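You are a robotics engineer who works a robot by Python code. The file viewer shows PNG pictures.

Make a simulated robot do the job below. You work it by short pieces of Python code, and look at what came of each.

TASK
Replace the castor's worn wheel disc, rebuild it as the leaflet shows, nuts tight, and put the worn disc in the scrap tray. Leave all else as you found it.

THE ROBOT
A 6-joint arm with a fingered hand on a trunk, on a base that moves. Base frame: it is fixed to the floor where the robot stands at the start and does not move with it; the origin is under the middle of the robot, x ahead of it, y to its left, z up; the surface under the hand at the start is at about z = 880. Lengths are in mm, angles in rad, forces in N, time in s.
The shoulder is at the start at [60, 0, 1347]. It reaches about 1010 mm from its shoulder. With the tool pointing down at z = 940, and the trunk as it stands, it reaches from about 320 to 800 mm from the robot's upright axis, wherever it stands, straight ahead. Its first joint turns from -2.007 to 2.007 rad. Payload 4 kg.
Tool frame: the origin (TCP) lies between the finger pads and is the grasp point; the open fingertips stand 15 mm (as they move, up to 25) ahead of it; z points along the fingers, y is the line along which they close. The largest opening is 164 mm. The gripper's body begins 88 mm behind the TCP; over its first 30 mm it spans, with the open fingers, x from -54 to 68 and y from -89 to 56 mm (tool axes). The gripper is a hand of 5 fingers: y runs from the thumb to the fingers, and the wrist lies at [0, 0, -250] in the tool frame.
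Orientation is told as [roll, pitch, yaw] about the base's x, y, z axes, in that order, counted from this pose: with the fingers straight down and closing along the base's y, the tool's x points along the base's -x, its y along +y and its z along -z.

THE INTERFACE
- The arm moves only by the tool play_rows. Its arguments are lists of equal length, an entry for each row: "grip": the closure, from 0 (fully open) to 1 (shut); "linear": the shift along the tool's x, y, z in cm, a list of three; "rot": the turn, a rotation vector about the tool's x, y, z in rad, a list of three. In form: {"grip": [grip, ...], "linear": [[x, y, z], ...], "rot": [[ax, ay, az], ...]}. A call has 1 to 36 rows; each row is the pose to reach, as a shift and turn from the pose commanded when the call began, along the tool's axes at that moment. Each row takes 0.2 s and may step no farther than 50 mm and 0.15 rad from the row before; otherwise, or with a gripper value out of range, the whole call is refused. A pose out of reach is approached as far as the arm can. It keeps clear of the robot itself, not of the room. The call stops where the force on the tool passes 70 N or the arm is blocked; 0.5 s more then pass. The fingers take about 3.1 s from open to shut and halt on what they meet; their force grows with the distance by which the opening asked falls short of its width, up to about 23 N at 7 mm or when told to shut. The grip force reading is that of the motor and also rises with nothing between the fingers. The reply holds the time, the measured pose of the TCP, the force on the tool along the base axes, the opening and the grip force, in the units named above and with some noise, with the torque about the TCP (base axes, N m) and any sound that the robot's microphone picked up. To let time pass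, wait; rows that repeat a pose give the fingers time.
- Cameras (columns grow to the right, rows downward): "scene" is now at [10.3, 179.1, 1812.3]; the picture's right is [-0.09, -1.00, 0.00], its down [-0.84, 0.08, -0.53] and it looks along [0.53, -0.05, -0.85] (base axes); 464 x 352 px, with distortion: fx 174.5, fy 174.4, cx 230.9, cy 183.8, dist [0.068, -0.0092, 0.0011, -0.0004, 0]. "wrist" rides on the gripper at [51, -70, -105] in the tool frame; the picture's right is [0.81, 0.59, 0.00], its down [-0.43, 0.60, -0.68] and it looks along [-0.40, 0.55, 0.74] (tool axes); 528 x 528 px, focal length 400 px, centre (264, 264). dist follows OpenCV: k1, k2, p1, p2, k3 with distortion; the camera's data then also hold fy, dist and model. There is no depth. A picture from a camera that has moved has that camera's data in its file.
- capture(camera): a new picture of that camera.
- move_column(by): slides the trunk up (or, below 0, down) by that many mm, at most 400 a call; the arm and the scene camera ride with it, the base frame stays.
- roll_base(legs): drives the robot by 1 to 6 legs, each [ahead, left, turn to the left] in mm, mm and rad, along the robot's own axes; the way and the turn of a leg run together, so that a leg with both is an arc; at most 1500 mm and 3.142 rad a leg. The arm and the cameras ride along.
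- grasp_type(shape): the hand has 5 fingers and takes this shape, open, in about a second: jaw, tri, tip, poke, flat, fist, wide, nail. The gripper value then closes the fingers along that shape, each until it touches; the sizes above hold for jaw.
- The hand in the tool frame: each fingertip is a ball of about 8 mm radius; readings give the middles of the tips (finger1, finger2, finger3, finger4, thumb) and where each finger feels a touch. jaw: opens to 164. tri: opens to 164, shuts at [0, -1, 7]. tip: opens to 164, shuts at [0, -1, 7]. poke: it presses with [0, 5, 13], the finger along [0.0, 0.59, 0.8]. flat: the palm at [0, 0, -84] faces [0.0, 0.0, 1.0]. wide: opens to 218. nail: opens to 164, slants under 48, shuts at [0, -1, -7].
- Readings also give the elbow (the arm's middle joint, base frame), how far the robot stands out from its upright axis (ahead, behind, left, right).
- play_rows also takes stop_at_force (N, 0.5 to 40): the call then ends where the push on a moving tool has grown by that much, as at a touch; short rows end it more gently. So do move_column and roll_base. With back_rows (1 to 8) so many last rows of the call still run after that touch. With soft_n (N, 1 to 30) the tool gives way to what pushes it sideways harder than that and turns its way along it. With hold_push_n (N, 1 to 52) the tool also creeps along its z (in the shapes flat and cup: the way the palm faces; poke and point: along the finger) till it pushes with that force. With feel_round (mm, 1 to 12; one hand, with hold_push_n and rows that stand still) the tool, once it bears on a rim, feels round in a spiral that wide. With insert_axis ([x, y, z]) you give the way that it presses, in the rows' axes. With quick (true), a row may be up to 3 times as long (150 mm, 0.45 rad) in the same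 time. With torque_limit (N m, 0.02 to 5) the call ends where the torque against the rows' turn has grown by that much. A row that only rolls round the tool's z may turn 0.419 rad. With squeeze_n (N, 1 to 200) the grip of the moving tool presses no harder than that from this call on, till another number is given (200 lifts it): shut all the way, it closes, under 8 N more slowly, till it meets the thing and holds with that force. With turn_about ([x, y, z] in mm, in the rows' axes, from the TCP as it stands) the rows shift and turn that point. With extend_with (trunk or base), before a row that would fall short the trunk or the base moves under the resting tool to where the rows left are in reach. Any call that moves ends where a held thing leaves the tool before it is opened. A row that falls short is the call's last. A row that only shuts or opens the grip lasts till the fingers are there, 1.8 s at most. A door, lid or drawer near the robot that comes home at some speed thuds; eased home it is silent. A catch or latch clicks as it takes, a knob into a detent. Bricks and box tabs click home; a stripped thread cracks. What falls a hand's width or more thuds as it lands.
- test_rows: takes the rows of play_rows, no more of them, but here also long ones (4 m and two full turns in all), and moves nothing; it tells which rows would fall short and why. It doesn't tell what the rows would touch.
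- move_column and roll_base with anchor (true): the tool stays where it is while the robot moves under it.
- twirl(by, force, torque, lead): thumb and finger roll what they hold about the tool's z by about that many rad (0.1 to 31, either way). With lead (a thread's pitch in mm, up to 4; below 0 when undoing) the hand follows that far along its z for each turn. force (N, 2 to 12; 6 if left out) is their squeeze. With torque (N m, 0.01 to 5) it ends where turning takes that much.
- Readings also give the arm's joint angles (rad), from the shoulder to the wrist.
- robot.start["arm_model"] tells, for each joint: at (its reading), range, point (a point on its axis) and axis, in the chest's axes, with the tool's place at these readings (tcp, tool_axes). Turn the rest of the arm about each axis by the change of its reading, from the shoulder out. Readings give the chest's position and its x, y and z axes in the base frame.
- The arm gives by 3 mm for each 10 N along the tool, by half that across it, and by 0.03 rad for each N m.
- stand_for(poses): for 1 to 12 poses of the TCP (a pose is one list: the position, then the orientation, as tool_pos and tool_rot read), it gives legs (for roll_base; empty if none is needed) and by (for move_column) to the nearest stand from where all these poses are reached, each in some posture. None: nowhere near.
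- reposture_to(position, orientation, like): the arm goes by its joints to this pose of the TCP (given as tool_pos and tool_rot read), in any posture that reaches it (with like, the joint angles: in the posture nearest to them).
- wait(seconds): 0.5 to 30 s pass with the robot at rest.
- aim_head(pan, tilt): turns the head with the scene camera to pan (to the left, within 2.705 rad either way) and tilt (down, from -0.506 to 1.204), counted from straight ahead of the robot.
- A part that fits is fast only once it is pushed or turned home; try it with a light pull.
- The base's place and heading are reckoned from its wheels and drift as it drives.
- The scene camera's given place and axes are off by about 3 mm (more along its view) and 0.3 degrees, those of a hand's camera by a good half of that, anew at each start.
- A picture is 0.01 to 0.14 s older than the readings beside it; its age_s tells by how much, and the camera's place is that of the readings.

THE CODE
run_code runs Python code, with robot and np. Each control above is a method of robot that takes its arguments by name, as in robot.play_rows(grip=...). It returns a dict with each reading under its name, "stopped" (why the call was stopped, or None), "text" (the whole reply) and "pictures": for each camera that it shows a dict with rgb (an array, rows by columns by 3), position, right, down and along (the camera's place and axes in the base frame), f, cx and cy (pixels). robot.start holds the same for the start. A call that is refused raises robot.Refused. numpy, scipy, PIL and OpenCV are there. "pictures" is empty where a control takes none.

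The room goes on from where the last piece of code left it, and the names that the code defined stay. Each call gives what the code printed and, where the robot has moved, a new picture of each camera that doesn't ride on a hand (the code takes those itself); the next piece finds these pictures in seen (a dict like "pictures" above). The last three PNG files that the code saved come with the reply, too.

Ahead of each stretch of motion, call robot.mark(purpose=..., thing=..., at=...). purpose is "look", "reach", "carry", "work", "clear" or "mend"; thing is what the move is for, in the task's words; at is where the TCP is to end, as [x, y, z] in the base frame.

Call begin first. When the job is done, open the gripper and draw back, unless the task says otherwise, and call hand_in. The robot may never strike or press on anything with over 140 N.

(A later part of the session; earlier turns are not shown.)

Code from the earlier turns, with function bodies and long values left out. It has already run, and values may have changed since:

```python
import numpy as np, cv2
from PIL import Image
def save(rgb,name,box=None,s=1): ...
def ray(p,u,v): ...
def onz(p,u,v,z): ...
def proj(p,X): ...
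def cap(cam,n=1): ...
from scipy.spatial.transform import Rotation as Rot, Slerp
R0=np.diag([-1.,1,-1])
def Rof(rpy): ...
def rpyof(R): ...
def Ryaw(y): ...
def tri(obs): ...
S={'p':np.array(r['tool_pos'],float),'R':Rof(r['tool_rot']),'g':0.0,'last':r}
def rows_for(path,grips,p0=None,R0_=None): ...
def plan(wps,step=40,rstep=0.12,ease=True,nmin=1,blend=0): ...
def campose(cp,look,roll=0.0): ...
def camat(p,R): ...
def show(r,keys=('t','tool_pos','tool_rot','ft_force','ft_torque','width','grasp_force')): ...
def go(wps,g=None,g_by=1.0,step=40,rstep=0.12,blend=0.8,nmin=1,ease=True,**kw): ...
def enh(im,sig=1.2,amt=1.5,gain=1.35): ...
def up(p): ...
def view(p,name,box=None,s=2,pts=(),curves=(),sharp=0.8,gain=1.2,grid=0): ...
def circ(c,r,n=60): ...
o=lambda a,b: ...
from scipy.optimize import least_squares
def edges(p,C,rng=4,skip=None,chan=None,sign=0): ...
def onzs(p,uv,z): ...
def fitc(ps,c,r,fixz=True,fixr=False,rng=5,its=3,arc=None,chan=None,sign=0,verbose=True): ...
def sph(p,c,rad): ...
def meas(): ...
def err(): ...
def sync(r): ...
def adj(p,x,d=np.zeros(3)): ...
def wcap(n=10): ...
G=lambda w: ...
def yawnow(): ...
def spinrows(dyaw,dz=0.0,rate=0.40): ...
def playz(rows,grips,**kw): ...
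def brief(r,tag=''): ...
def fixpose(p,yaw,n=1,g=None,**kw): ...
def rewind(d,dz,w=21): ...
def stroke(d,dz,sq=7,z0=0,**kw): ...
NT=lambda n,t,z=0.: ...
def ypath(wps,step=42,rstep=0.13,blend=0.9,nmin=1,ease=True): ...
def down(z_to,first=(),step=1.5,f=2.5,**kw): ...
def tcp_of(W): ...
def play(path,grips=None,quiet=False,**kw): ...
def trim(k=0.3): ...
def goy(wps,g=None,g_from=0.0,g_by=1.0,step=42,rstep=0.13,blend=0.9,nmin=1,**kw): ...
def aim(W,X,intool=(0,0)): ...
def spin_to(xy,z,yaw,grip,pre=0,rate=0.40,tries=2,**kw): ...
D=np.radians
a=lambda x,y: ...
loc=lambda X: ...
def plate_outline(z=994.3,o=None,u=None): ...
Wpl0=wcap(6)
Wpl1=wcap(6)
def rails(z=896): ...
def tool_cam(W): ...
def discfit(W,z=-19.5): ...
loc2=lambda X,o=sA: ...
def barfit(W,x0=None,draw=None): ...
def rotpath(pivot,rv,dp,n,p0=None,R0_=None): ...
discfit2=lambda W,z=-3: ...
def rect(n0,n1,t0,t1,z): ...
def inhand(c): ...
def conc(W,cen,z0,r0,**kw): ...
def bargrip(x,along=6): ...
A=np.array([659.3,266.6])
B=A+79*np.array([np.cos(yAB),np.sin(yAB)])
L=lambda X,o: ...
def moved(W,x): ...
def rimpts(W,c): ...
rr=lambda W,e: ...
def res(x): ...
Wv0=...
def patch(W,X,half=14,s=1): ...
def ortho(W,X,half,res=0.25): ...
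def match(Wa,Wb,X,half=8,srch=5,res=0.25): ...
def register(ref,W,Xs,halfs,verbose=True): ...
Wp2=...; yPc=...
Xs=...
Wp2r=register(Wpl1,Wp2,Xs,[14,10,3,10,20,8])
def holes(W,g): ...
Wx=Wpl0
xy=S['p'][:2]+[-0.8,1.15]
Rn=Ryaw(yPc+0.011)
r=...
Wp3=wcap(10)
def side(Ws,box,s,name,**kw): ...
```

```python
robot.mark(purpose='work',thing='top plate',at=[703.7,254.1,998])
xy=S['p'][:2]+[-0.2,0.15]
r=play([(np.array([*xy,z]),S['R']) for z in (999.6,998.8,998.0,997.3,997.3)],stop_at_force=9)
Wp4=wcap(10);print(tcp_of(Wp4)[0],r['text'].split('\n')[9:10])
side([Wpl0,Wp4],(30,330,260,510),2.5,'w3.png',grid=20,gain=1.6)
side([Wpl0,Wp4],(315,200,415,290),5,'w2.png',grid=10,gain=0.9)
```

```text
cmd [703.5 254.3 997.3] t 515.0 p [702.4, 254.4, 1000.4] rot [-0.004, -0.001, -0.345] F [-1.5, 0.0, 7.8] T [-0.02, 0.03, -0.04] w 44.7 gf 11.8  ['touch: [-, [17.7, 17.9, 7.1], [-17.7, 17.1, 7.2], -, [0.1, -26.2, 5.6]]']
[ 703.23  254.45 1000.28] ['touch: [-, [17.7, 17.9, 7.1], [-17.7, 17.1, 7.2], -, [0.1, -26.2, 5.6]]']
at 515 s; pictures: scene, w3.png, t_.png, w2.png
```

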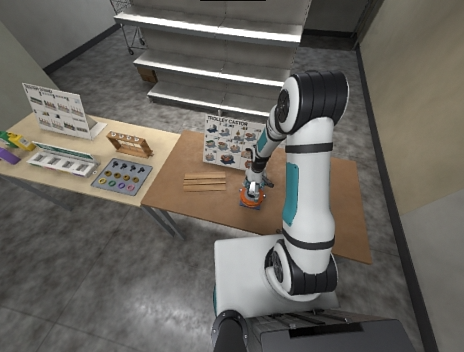

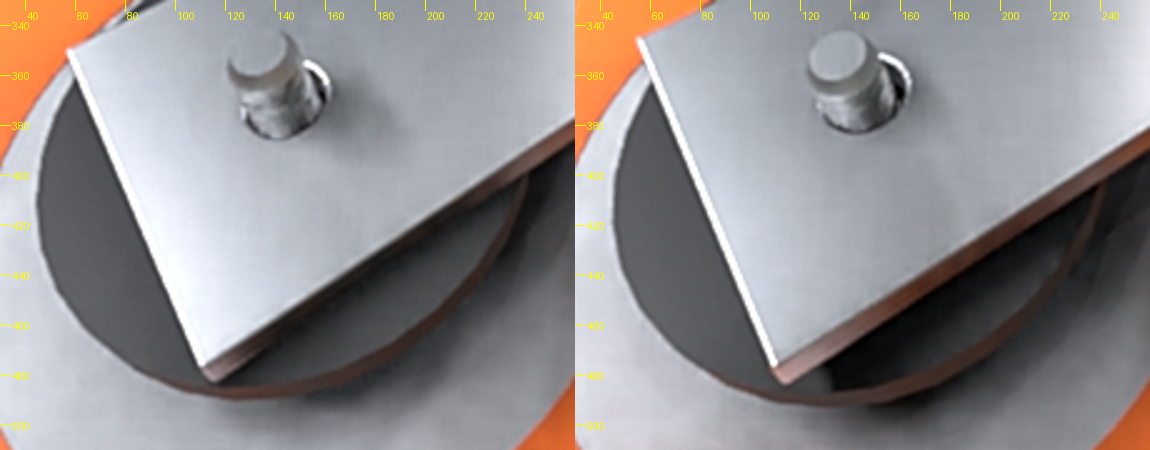

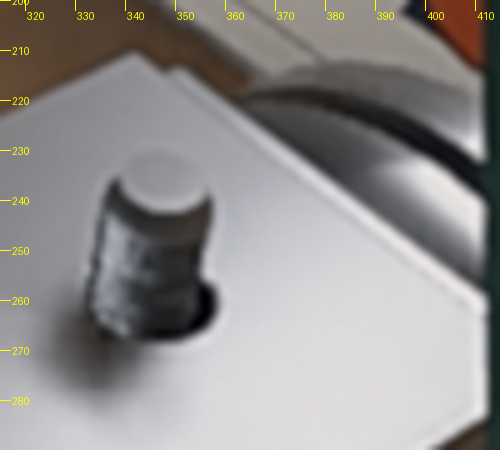

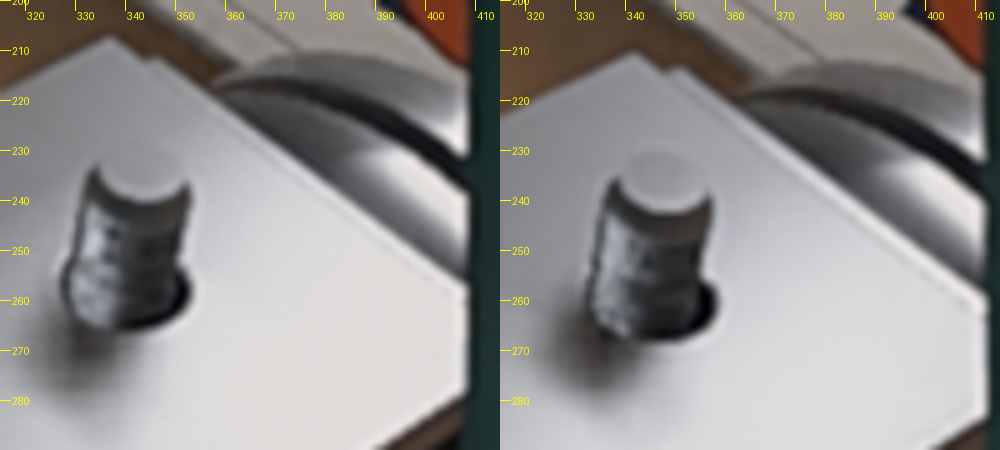

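```python
robot.mark(purpose='clear',thing='top plate',at=[703.5,254.3,1045])
p0=S['p'].copy();p0[2]=1000.0;R_=S['R']
path=[(p0,R_),(p0,R_)]+[(p0+[0,0,dz],R_) for dz in (5,18,36,46)]
r=play(path,[G(62)]*len(path))
if r['stopped']: print('STOP',r['stopped'])
else:
    Wp5=wcap(10);view(Wp5,'w2.png',s=1.6,grid=50,gain=1.0)
    view(Wv0,'w1.png',box=(295,155,405,235),s=8,grid=10)
    for u,v in((508/1.6,281/1.6),(609/1.6,332/1.6)):
        X=onz(Wv0,u,v,886.5+1.0);o=ortho(Wv0,X,12,0.06)
        Image.fromarray(np.clip(o[::-1]*1.4,0,255).astype(np.uint8)).save('n%d.png'%int(u))
    im=Image.new('RGB',(802,401));im.paste(Image.open('n317.png'),(0,0));im.paste(Image.open('n380.png'),(401,0));im.save('w3.png');view(Wp5,'w2.png',s=1.6,grid=50,gain=1.0);view(Wv0,'w1.png',box=(295,155,405,235),s=8,grid=10)
```

```text
cmd [ 703.5  254.3 1046. ] t 516.7 p [703.2, 255.8, 1046.6] rot [-0.004, -0.001, -0.345] F [0.2, 0.7, 0.0] T [-0.01, 0.03, -0.01] w 61.9 gf 0.0  []
at 517 s; pictures: scene, w3.png, w2.png, w1.png
```

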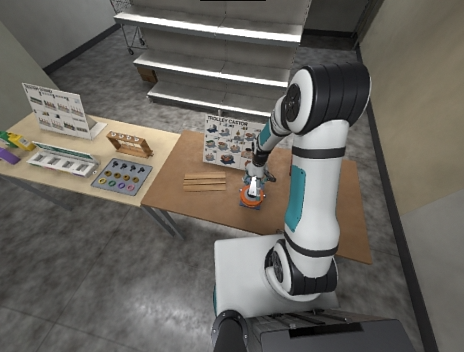

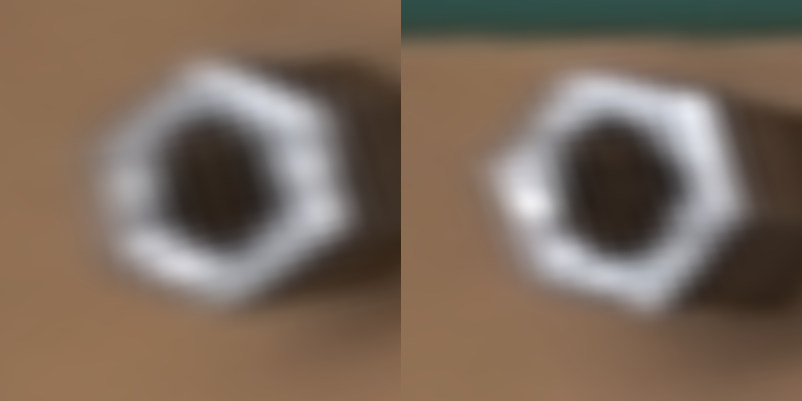

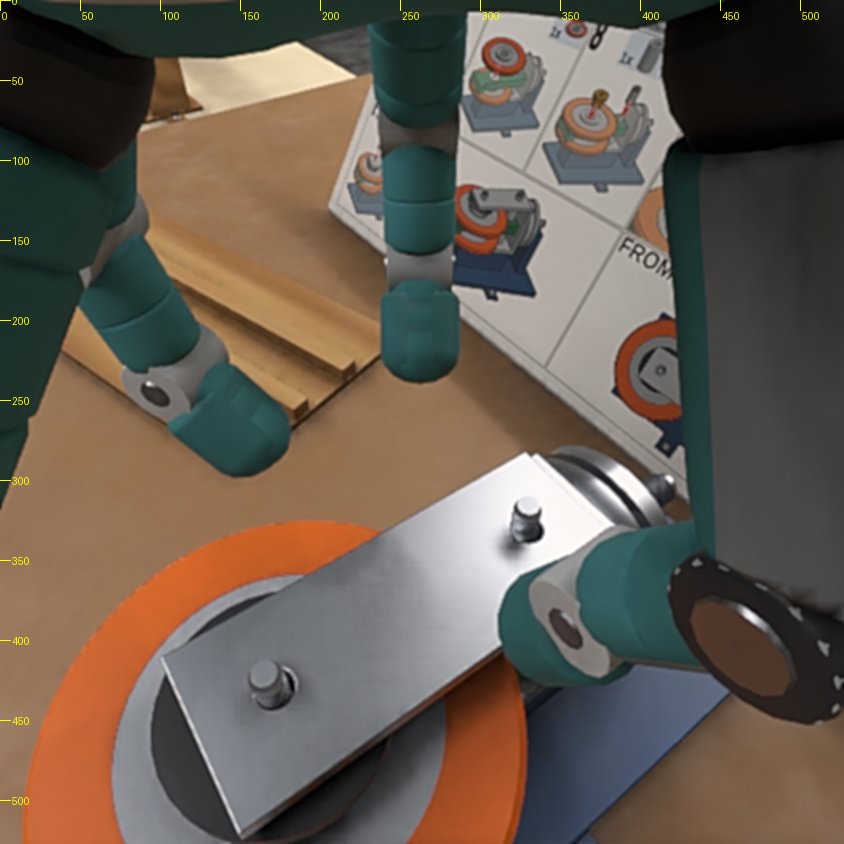

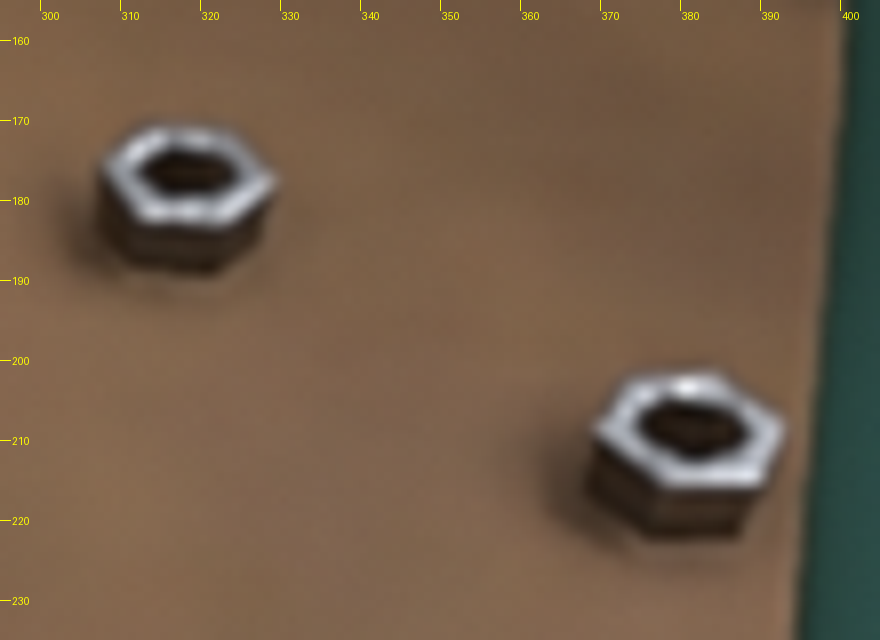

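```python
r=robot.grasp_type(shape='nail');S['last']=r;S['g']=0.0
robot.mark(purpose='reach',thing='first nut',at=[542,77,881.5])
yN1=D(-118)
r=goy([((600,150,1042),D(-70)),((542.5,77,960),D(-108)),((542.5,77,908),yN1)],g=G(25),g_by=0.5)
print(r['text'].split('\n')[8:10])
Wn3=wcap(10);view(Wn3,'w1.png',s=1.6,grid=50,pts=[[542,77,886.5]]);print(tcp_of(Wn3)[0])
```

```text
cmd [542.5  77.  908. ] t 521.1 p [541.7, 77.5, 907.8] rot [-0.005, 0.0, -2.061] F [-0.7, -0.2, 1.0] T [0.04, -0.01, -0.01] w 25.9 gf 0.1  []
['fingertips: [[113.0, -36.5, -11.0], [12.4, 16.6, -8.1], [-11.8, 16.8, -8.1], [-111.9, -36.0, -10.1], [0.0, -20.9, -7.9]]', 'joint angles: [0.565, 0.812, 0.0, 2.311, 0.042, 0.021, -0.119]']
[540.29  76.28 906.84]
at 521 s; pictures: scene, w1.png
```

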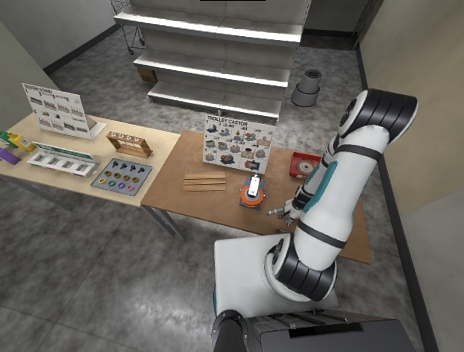

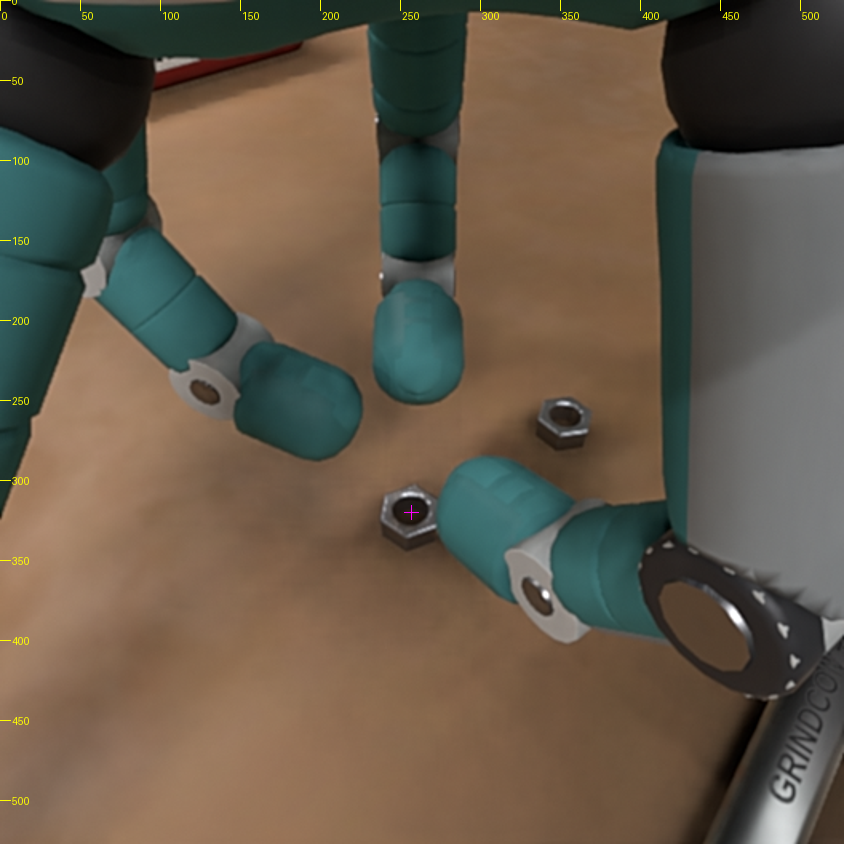

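```python
c=onz(Wn3,410/1.6,510/1.6,886.5);cn,rn=fitc([Wn3],c,4.2,rng=3,its=3)
c2=onz(Wn3,565/1.6,414/1.6,886.5);print('nut2',c2)
xy=aim(Wn3,cn);print(xy)
yN1=D(-101.5)
r=play([(np.array([*xy,z]),Ryaw(y)) for z,y in ((904,D(-113)),(897,D(-106)),(891,yN1),(887.5,yN1))],G(24))
Wn4=wcap(8);T=tool_cam(Wn4);z_=886.5-tcp_of(Wn4)[0][2]
view(Wn4,'w1.png',box=(190,210,340,340),s=6,grid=20,pts=[tcp_of(Wn4)[0]+[0,0,z_]]);print(z_)
```

```text
circle [542.34  76.73 886.5 ] r 4.25 n 120 inl 120 med 0.06
nut2 [519.23  30.51 886.5 ]
[544.55  77.44]
cmd [544.55  77.44 887.5 ] t 522.3 p [542.2, 78.9, 887.6] rot [-0.001, 0.001, -1.767] F [-0.9, 0.0, -0.7] T [0.01, 0.02, 0.02] w 24.5 gf 0.1  []
0.13448994256282276
at 522 s; pictures: scene, w1.png
```

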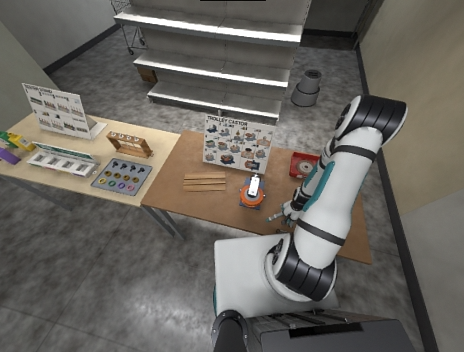

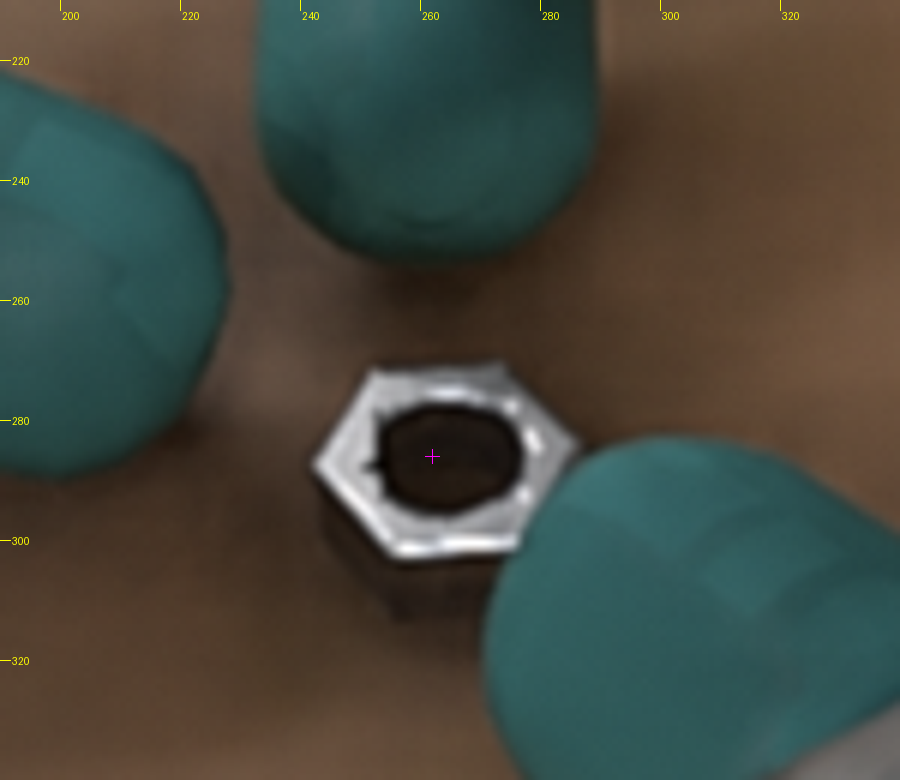

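```python
xy=S['p'][:2]+[-0.66,-0.6]
r=play([(np.array([*xy,z]),S['R']) for z in (885.5,884,882.8,881.8,880.8,880,879.2)],stop_at_force=2.5)
p=S['p'].copy();R_=S['R']
path=[(p+[0,0,dz],R_) for dz in (0.1,0.2,0.3,0.4,3,9,17,25)]
r=play(path,1.0,squeeze_n=8)
print(r['text'].split('\n')[8:10])
Wn5=wcap(8)
view(Wn5,'w1.png',box=(190,210,340,340),s=6,grid=20,gain=1.6);view(Wn5,'w2.png',s=1.4)
```

```text
cmd [543.89  76.84 881.3 ] t 524.5 p [541.5, 77.7, 881.3] rot [-0.002, 0.004, -1.77] F [-0.7, -0.3, 2.2] T [-0.03, -0.03, 0.03] w 24.3 gf 0.1 stopped in row 7: the force on the tool changed by as much as was asked; the commanded pose now lies on the row's line, as far along as the tool got ['touch: [-, [12.0, 16.4, 0.4], [-12.2, 15.6, 0.8], -, -]']
cmd [543.89  76.84 906.3 ] t 527.4 p [541.7, 78.0, 905.1] rot [-0.002, 0.002, -1.77] F [0.1, 0.8, 0.3] T [0.0, 0.01, 0.01] w 9.7 gf 7.2  ['touch: [-, [5.8, 4.6, -2.2], [-5.3, 6.0, -3.1], -, [-0.4, -7.9, -1.0]]']
['fingertips: [[89.2, -29.1, 5.2], [7.1, 9.9, -7.3], [-8.1, 9.9, -8.0], [-100.3, -32.7, -0.3], [-0.1, -11.8, -8.1]]', 'touch: [-, [5.8, 4.6, -2.2], [-5.3, 6.0, -3.1], -, [-0.4, -7.9, -1.0]]']
at 527 s; pictures: scene, w1.png, w2.png
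```

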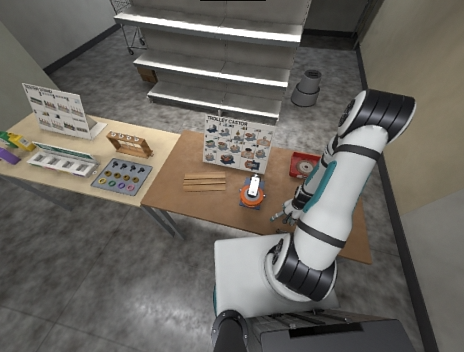

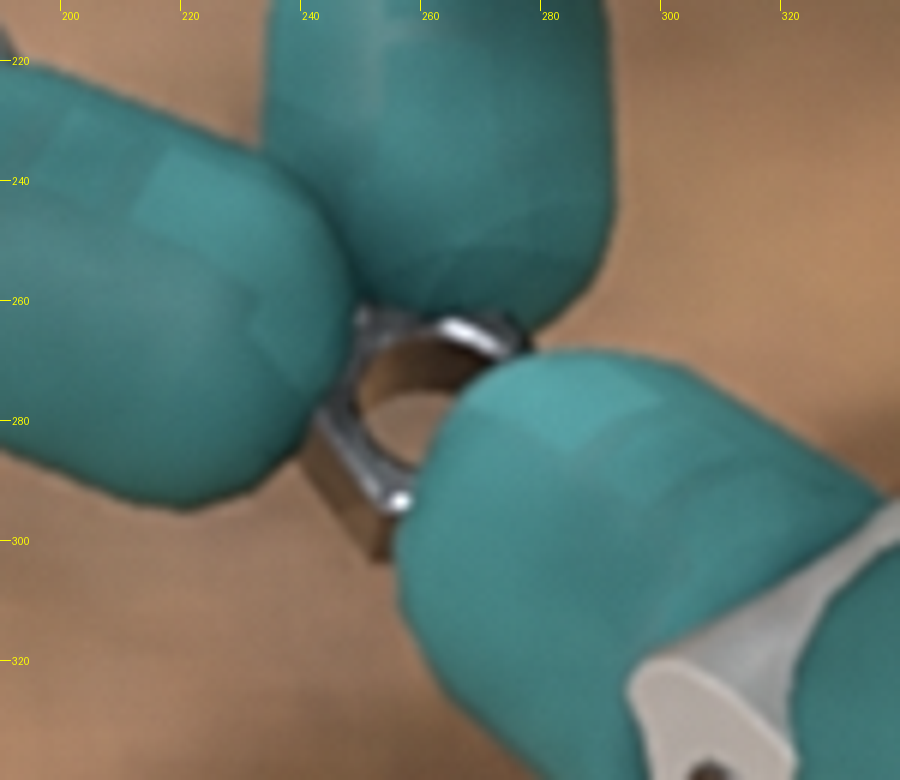

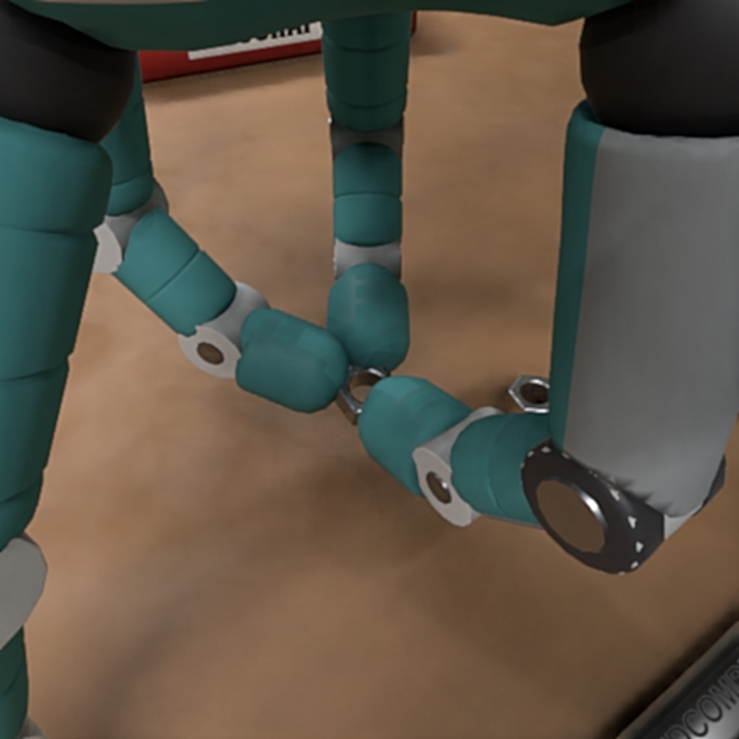

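```python
Wn5=wcap(24)
view(Wn5,'w1.png',box=(230,250,290,310),s=15,grid=5,gain=2.0)
view(Wn4,'w2.png',box=(232,260,292,320),s=15,grid=5,gain=2.0)
```

```text
at 527 s; pictures: w1.png, w2.png
```

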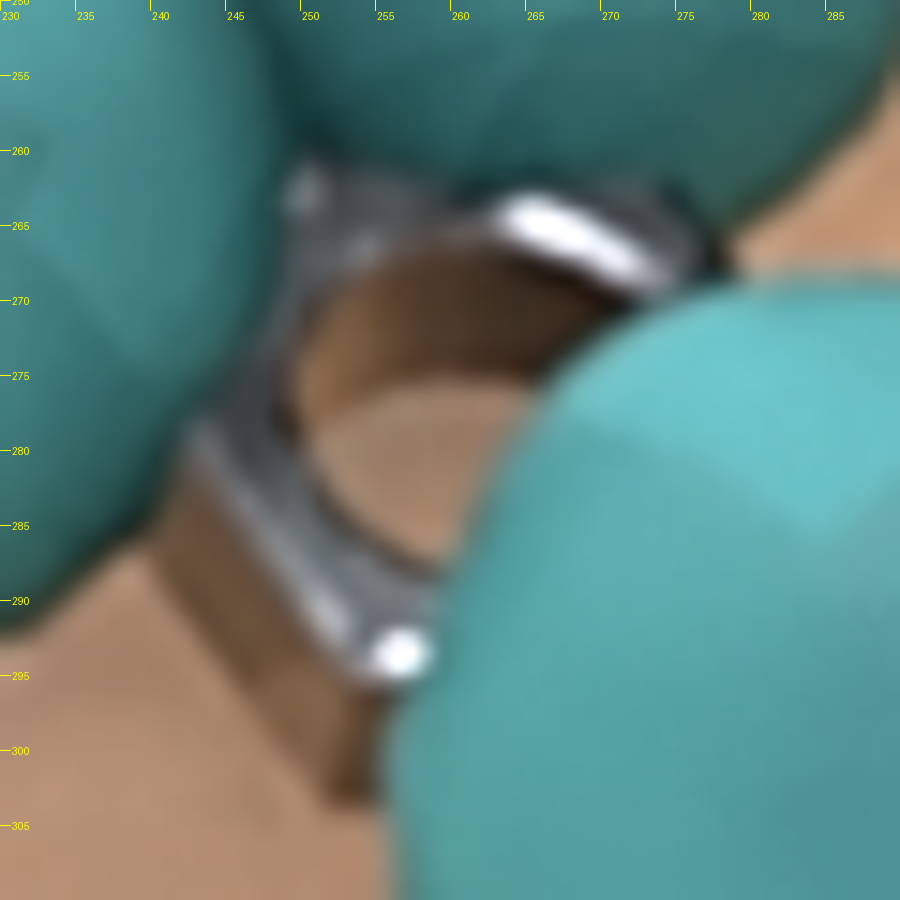

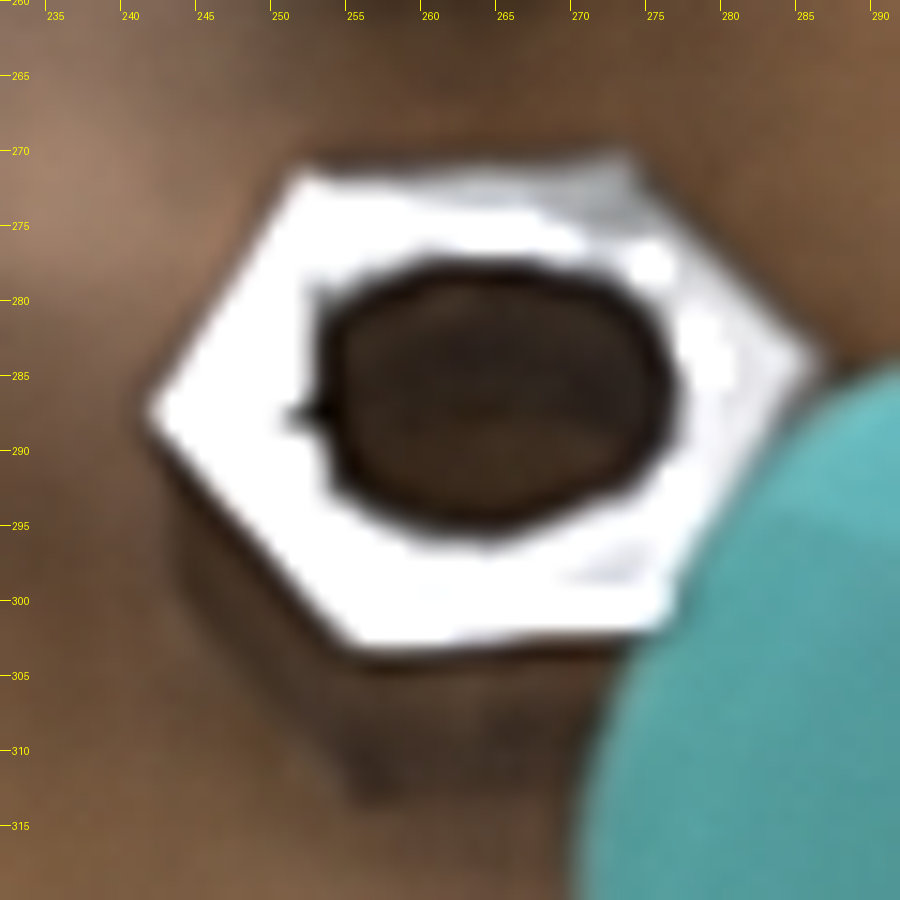

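```python
def nutmodel(x,h=6.5,af=13.0,rb=4.2):
    Rn=Rot.from_rotvec([x[3],x[4],0]).as_matrix()@Rot.from_rotvec([0,0,x[5]]).as_matrix()
    a=np.arange(6)*np.pi/3;hx=np.stack([np.cos(a),np.sin(a),0*a],1)*af/np.sqrt(3)
    f=lambda P:np.array(x[:3])+P@Rn.T
    return f(hx+[0,0,h/2]),f(hx-[0,0,h/2]),f(circ([0,0,h/2],rb,120)),f(circ([0,0,-h/2],rb,120)),Rn
def nutfit(T,top,bot,bt,bb,x0,prior=2.0):
    t0,b0,_,_,_=nutmodel(x0);ut_=proj(T,t0);ub_=proj(T,b0)
    it=[np.argmin(np.linalg.norm(ut_-q,axis=1)) for q in top];ib=[np.argmin(np.linalg.norm(ub_-q,axis=1)) for q in bot]
    def f(x):
        t,b,ct,cb_,_=nutmodel(x);o=[]
        if top: o+=list((proj(T,t[it])-top).ravel())
        if bot: o+=list((proj(T,b[ib])-bot).ravel())
        for C,Q in((ct,bt),(cb_,bb)):
            uv=proj(T,C);o+=[np.min(np.linalg.norm(uv-q,axis=1)) for q in Q]
        return np.array(o+list((np.array(x[:2])-x0[:2])/prior))
    s=least_squares(f,x0,loss='soft_l1',f_scale=0.7,diff_step=None,x_scale=[1,1,1,.1,.1,.1],method='trf');print('nut',s.x[:3],np.degrees(s.x[3:]),np.round(s.fun,1));return s.x
T4=tool_cam(Wn4)
x4=nutfit(T4,[(242,287.5),(252,271.5),(274,270.5),(286.7,284),(256,303.3)],[(256.5,313.5),(243.5,299)],[(253.3,285),(263,277),(277.3,286),(264,296)],[(264,288.3)],np.array([0.7,-0.5,-3,0,0,D(30)]))
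T5=tool_cam(Wn5)
x5=nutfit(T5,[(242.3,278.3),(254.3,295.7),(249.7,260.3)],[(251.8,303.7),(239.3,287)],[(250,277),(252,270.3),(261,266.3),(270,269),(253,283.5),(259,288)],[(252,278),(260,275.2),(265,275.6)],np.array([0,-0.5,2,0.2,0,D(30)]),prior=1.0)
t,b,ct,cb_,Rn=nutmodel(x5)
view(T5,'w1.png',box=(230,250,290,310),s=15,grid=5,gain=2.0,pts=list(t)+list(b),curves=[ct[::3],cb_[::3]]);print(Rn[:,2])
```

```text
nut [ 0.79 -0.6  -2.96] [ 1.82 -0.95 30.3 ] [ 0.9  0.4  0.3  0.6 -0.3 -0.1  0.4  0.1 -0.1 -0.6 -0.4  0.3  0.1  0.2
  0.6  0.6  0.2  0.2  0.6  0.  -0. ]
nut [-0.01  0.    2.45] [15.08 -1.21 32.1 ] [-1.8 -0.  -0.1  0.2  0.1  0.1  0.2  0.4 -0.4  0.1  0.6  0.6  0.3  0.7
  0.   0.3  0.2  0.2  0.4 -0.   0.5]
[-0.02 -0.26  0.97]
at 527 s; pictures: w1.png
```

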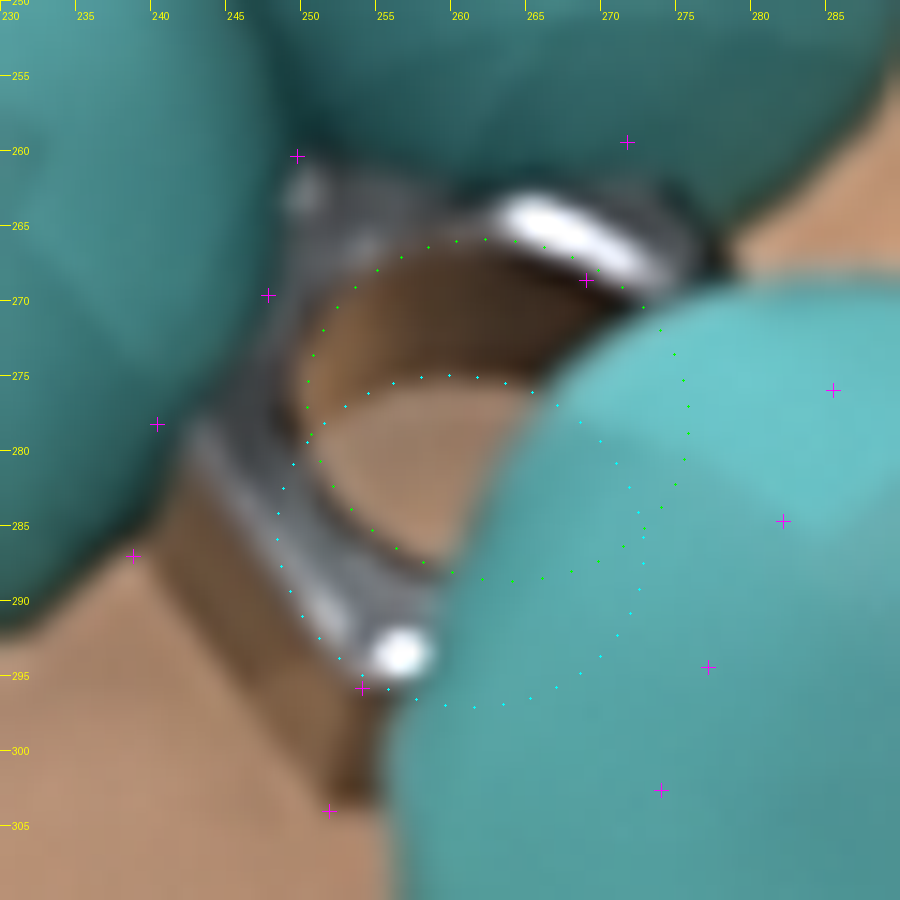

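```python
def Rlevel(yaw,n):
    n=np.array(n)/np.linalg.norm(n);ax=np.cross(n,[0,0,1]);Q=Rot.from_rotvec(ax/np.linalg.norm(ax)*np.arccos(n[2])).as_matrix()
    return Ryaw(yaw)@R0@Q@R0
nN=Rn[:,2].copy();cN=np.array([0,-0.3,2.7])
yA0=D(-32)
Rl=Rlevel(yA0,nN);print(Rl@R0@nN,Rl@R0@cN)
robot.mark(purpose='carry',thing='first nut',at=[A[0],A[1],1000])
p=S['p'];off=Rl@R0@cN
r=go([(np.array([p[0]+5,p[1]+10,960]),Ryaw(D(-92))),(np.array([600,170,1045]),Rlevel(D(-58),nN*0.6+np.array([0,0,.4]))),(np.array([A[0]+1,A[1]-10,1040]),Rl),(np.array([A[0]+1.2-off[0],A[1]-off[1],1019]),Rl)],step=36)
Wn6=wcap(16);view(Wn6,'w1.png',s=1.6,grid=50,pts=[[*A,1006.5],[*B,1006.5]],gain=1.0);view(Wn6,'w2.png',box=(220,245,310,345),s=9,grid=10,gain=1.3);print(tcp_of(Wn6)[0])
```

```text
[-0. -0.  1.] [0.27 0.32 2.68]
cmd [ 660.23  266.28 1019.  ] t 530.5 p [657.7, 268.1, 1017.2] rot [-0.263, 0.021, -0.558] F [0.2, -0.7, -1.3] T [0.0, 0.01, -0.02] w 9.7 gf 7.7  ['touch: [-, [5.8, 5.6, -3.5], [-5.5, 5.4, -3.0], -, [0.3, -7.3, -1.1]]']
[ 658.18  267.   1017.6 ]
at 530 s; pictures: scene, w1.png, w2.png
```

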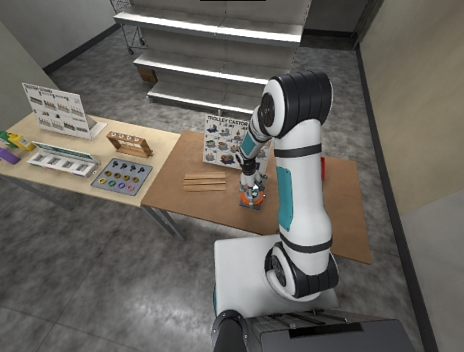

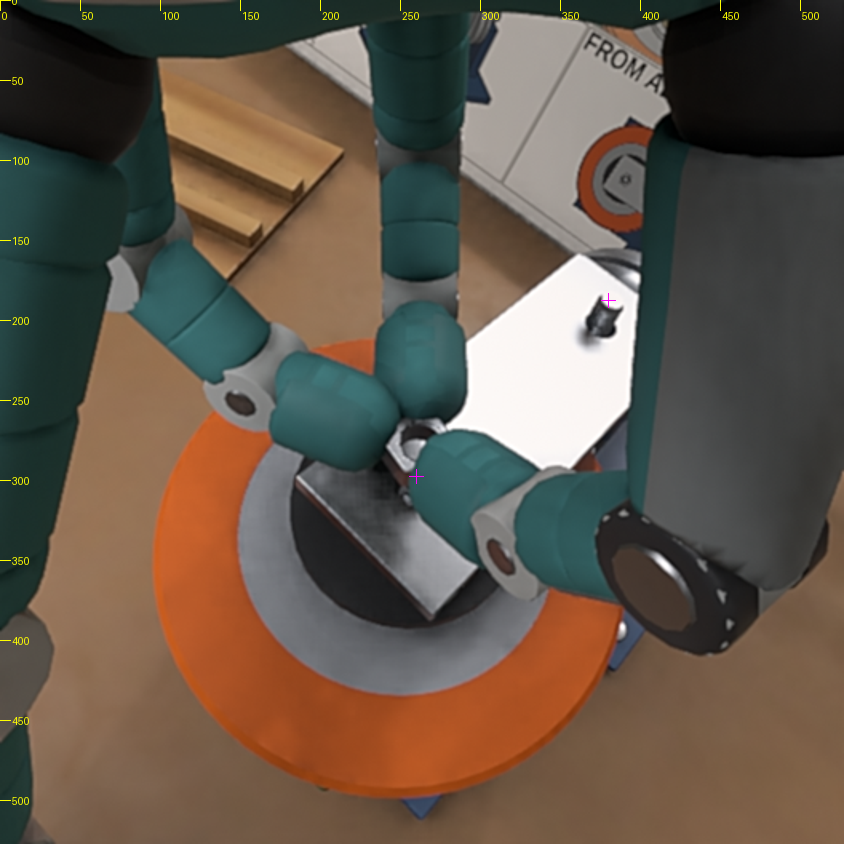

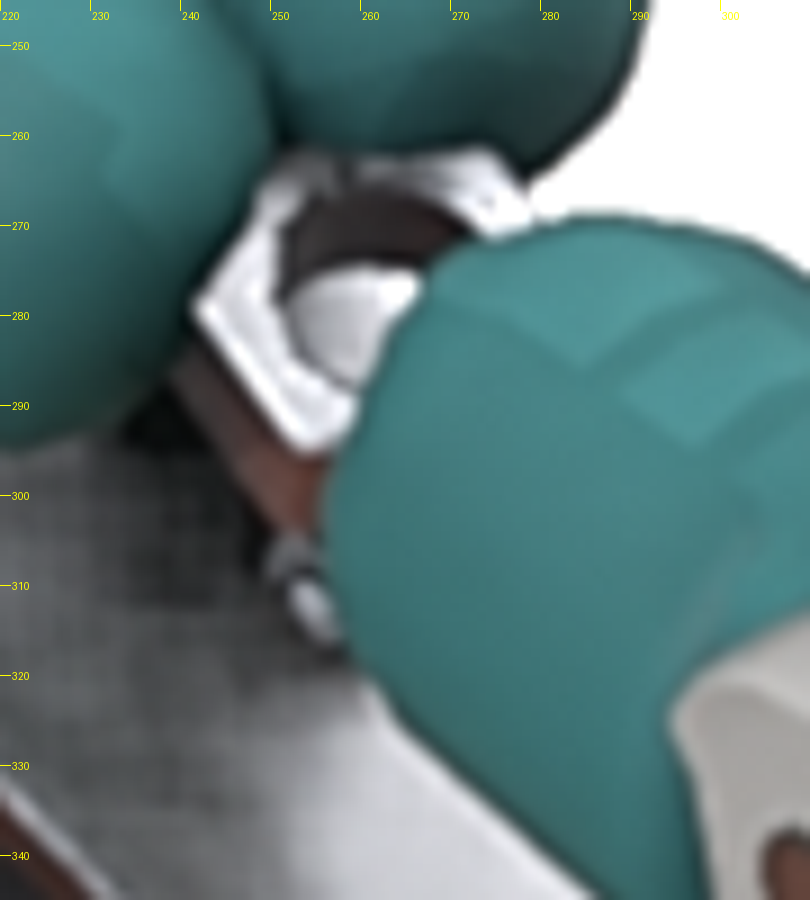

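```python
g5,_=fitc([Wp5],[*A,974.6],42.9,fixz=False,fixr=True,rng=6,chan=(1,0,-1),sign=1,its=4,arc=[(-150,100)])
g6,_=fitc([Wn6],[*A,974.6],42.9,fixz=False,fixr=True,rng=6,chan=(1,0,-1),sign=1,its=4,arc=[(-120,80)])
side([Wp5],(145,400,200,455),12,'w1.png',grid=5,gain=1.3)
side([Wp5],(305,298,355,350),12,'w2.png',grid=5,gain=0.9)
side([Wn6],(350,165,400,225),12,'w3.png',grid=5,gain=0.8)
T6=tool_cam(Wn6)
x6=nutfit(T6,[(241.3,279),(254,295.7),(274,261.3)],[(251.8,303.7),(238.8,286.5)],[(250.5,277),(252,270.3),(261,266),(270,269),(253,283.5),(259,288)],[(252,277.5),(260,274.4),(265,275)],np.array([0,-0.3,2.7,0.26,0,D(30)]),prior=0.7)
```

```text
circle [658.78 268.24 974.13] r 42.90 n 38 inl 38 med 0.02
circle [659.35 266.6  974.65] r 42.90 n 63 inl 63 med 0.02
nut [-0.03 -0.22  2.61] [17.11 -1.69 30.12] [-0.4 -1.1 -0.1  0.5 -0.8 -1.4 -0.4  0.1  0.3 -0.4  0.5  1.1  0.3  0.9
  0.2  0.2  0.2  0.2  0.5 -0.   0.1]
at 530 s; pictures: w2.png, t_.png, w3.png
```

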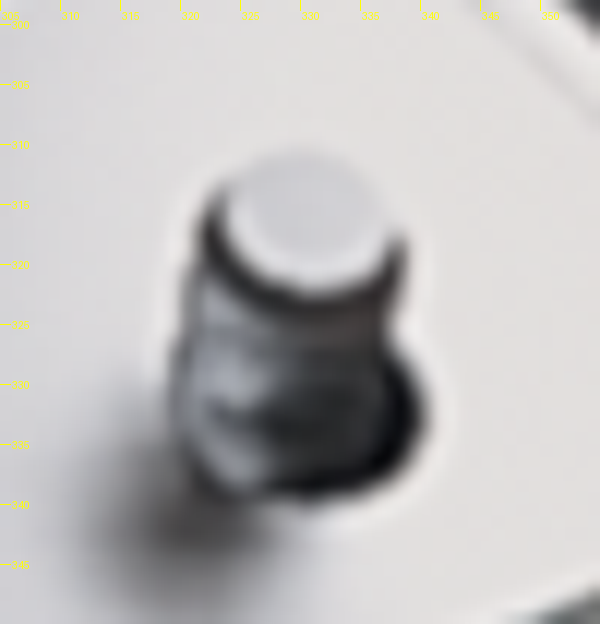

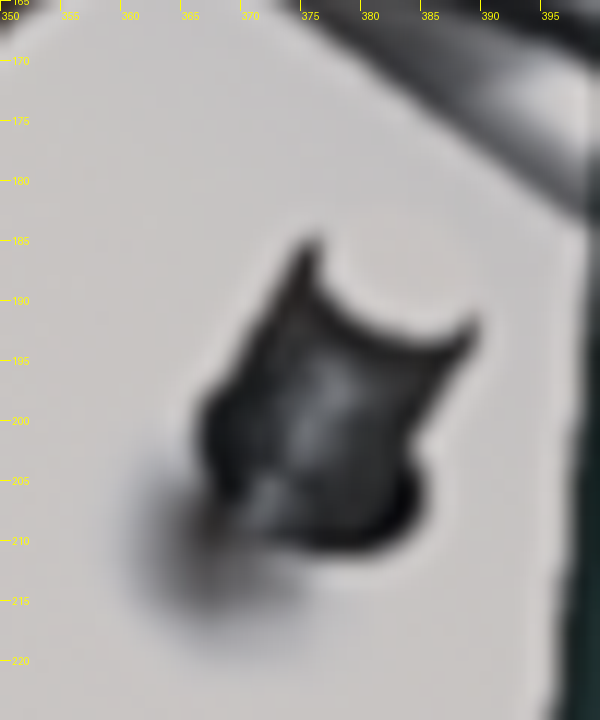

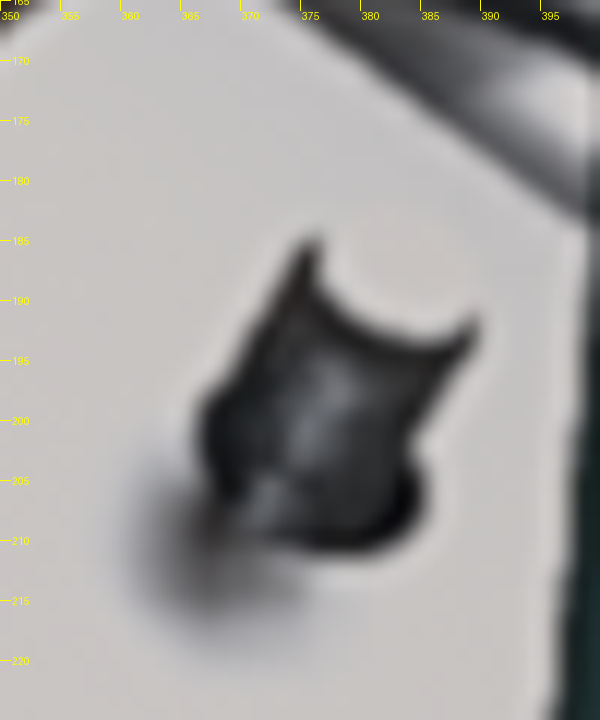

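```python
sA5,_=fitc([Wp5],onz(Wp5,165,419.5,g5[2]+32),3.1,rng=2,its=3)
sB5=onz(Wp5,330.6,316.3,g5[2]+32);sB6=onz(Wn6,383,187.2,g6[2]+32)
print(sA5,sB5,np.linalg.norm(sA5-sB5),sB6,'shift by B',sB6-sB5,'by grey',g6-g5)
dAg=sA5-g5;dBg=sB5-g5;print('A-grey',dAg,'B-grey',dBg)
pp,RR=tcp_of(Wn6);cw=pp+RR@R0@x6[:3];print('nut centre',cw,'normal',RR@R0@nutmodel(x6)[4][:,2],'stud',g6+dAg)
view(Wp5,'w1.png',box=(145,400,200,455),s=12,grid=5,curves=[circ(sA5,3.1,20)])
st=g6+dAg
view(Wn6,'w2.png',box=(220,245,310,345),s=9,grid=10,curves=[circ(st,3.1,20),circ(st-[0,0,3],4,20),circ(st-[0,0,12],4,20)])
```

```text
circle [ 659.17  267.41 1006.13] r 3.03 n 120 inl 120 med 0.04
[ 659.17  267.41 1006.13] [ 733.75  239.41 1006.13] 79.66150197667992 [ 734.21  238.16 1006.65] shift by B [ 0.47 -1.24  0.53] by grey [ 0.57 -1.63  0.53]
A-grey [ 0.39 -0.82 32.  ] B-grey [ 74.97 -28.83  32.  ]
nut centre [ 658.46  267.39 1020.18] normal [-0.02 -0.02  1.  ] stud [ 659.74  265.78 1006.65]
at 530 s; pictures: w1.png, w2.png
```

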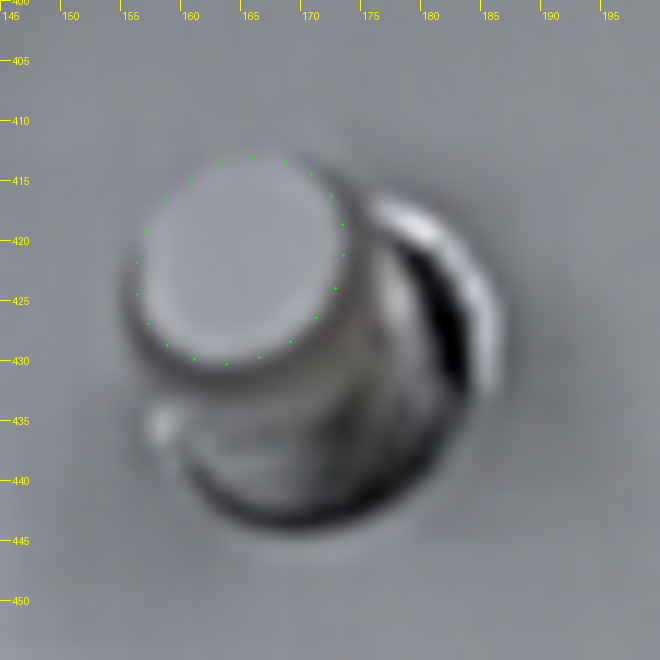

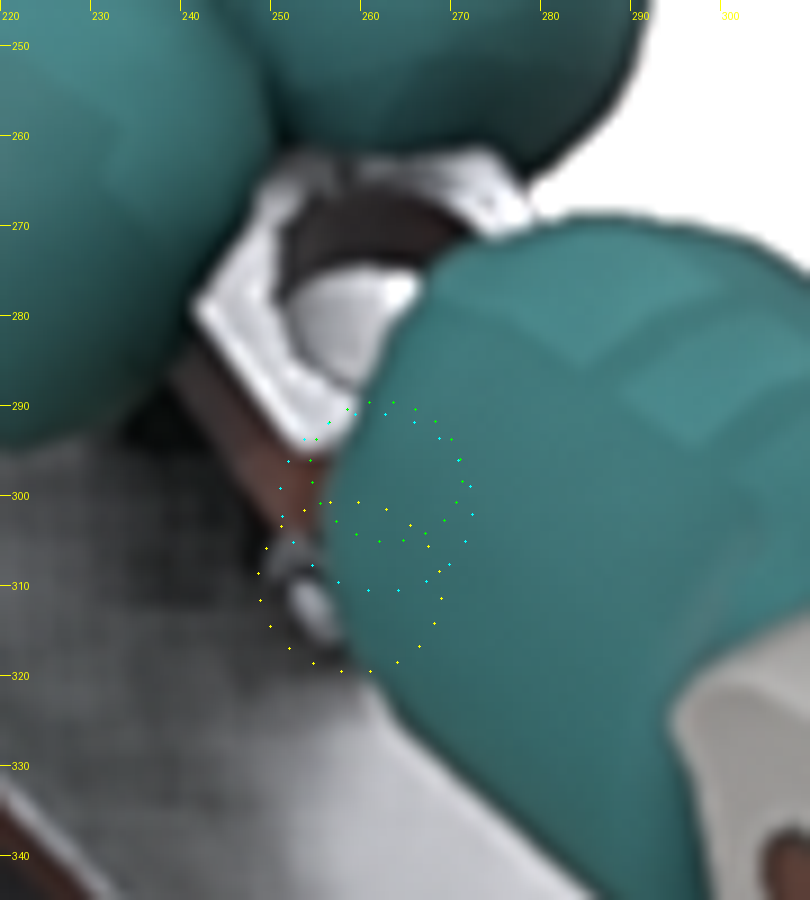

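```python
xy=S['p'][:2]+[1.25,-1.5]
r=play([(np.array([*xy,z]),S['R']) for z in (1016.5,1013,1010.5,1009,1007.7,1006.4,1005.1,1003.8,1002.6,1001.6,1000.7,1000)],stop_at_force=2.0)
Wn7=wcap(12);view(Wn7,'w2.png',box=(220,245,310,345),s=9,grid=10,gain=1.3)
g7_,_=fitc([Wn7],[*A,974.6],42.9,fixz=False,fixr=True,rng=6,chan=(1,0,-1),sign=1,its=4,arc=[(-120,80)])
pp,RR=tcp_of(Wn7);print('nut centre - stud top',pp+RR@R0@x6[:3]-(g7_+dAg))
```

```text
cmd [ 661.48  264.78 1002.9 ] t 533.1 p [659.9, 267.3, 1002.9] rot [-0.264, 0.022, -0.561] F [-0.1, -1.2, -0.8] T [0.03, -0.04, -0.04] w 9.0 gf 7.8 stopped in row 10: the force on the tool changed by as much as was asked; the commanded pose now lies on the row's line, as far along as the tool got ['touch: [-, [6.2, 5.8, -1.3], [-5.4, 4.8, -2.1], -, [-0.1, -7.6, 0.6]]']
circle [658.94 266.76 975.27] r 42.90 n 60 inl 60 med 0.02
nut centre - stud top [ 0.21 -0.12 -2.27]
at 533 s; pictures: scene, w2.png
```

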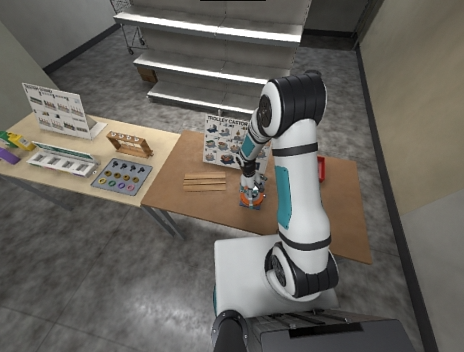

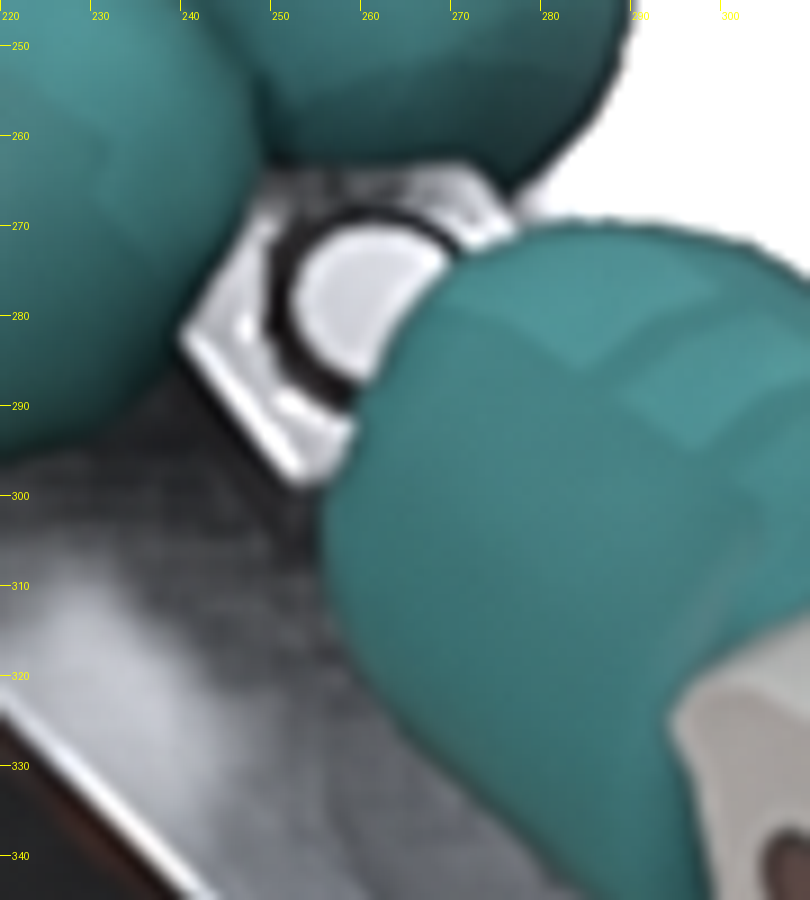

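```python
robot.mark(purpose='work',thing='first nut',at=[A[0],A[1],997])
pp,_=tcp_of(Wn7);print(pp)
xyA=S['p'][:2]+[0.07,0.42]
p=S['p'].copy();R_=S['R']
from scipy.spatial.transform import Slerp
sl=Slerp([0,1],Rot.from_matrix([R_,Ryaw(yA0)]))
path=[(p+[0,0,0.05],R_),(p+[0,0,0.1],R_)]+[(np.array([*(p[:2]+(xyA-p[:2])*f),p[2]+(998.6-p[2])*f**2]),sl(f).as_matrix()) for f in (0.15,0.45,0.8,1.0)]
r=play(path,G(25))
Wn8=wcap(12);view(Wn8,'w2.png',box=(220,235,310,335),s=9,grid=10,gain=1.1,pts=[tcp_of(Wn8)[0]+[0,0,9.5]]);view(Wn8,'w1.png',s=1.4,gain=1.0)
g8,_=fitc([Wn8],[*A,974.6],42.9,fixz=False,fixr=True,rng=6,chan=(1,0,-1),sign=1,its=4,arc=[(-120,80)])
print('stud top - tcp',g8+dAg-tcp_of(Wn8)[0],r['text'].split('\n')[8:10])
```

```text
[ 659.26  265.44 1002.42]
cmd [661.55 265.2  998.6 ] t 535.7 p [658.4, 266.5, 997.2] rot [-0.004, 0.001, -0.555] F [0.7, 0.2, 0.1] T [0.02, 0.0, 0.01] w 25.3 gf 0.1  []
circle [659.75 266.39 974.61] r 42.90 n 55 inl 55 med 0.03
stud top - tcp [-0.    1.02  9.01] ['fingertips: [[113.1, -36.2, -11.6], [12.0, 16.2, -7.1], [-12.4, 16.8, -6.9], [-108.7, -35.4, -7.3], [0.1, -20.3, -8.1]]', 'joint angles: [-0.031, 0.59, 0.0, 2.22, -0.005, 0.332, -0.979]']
at 536 s; pictures: scene, w2.png, w1.png
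```

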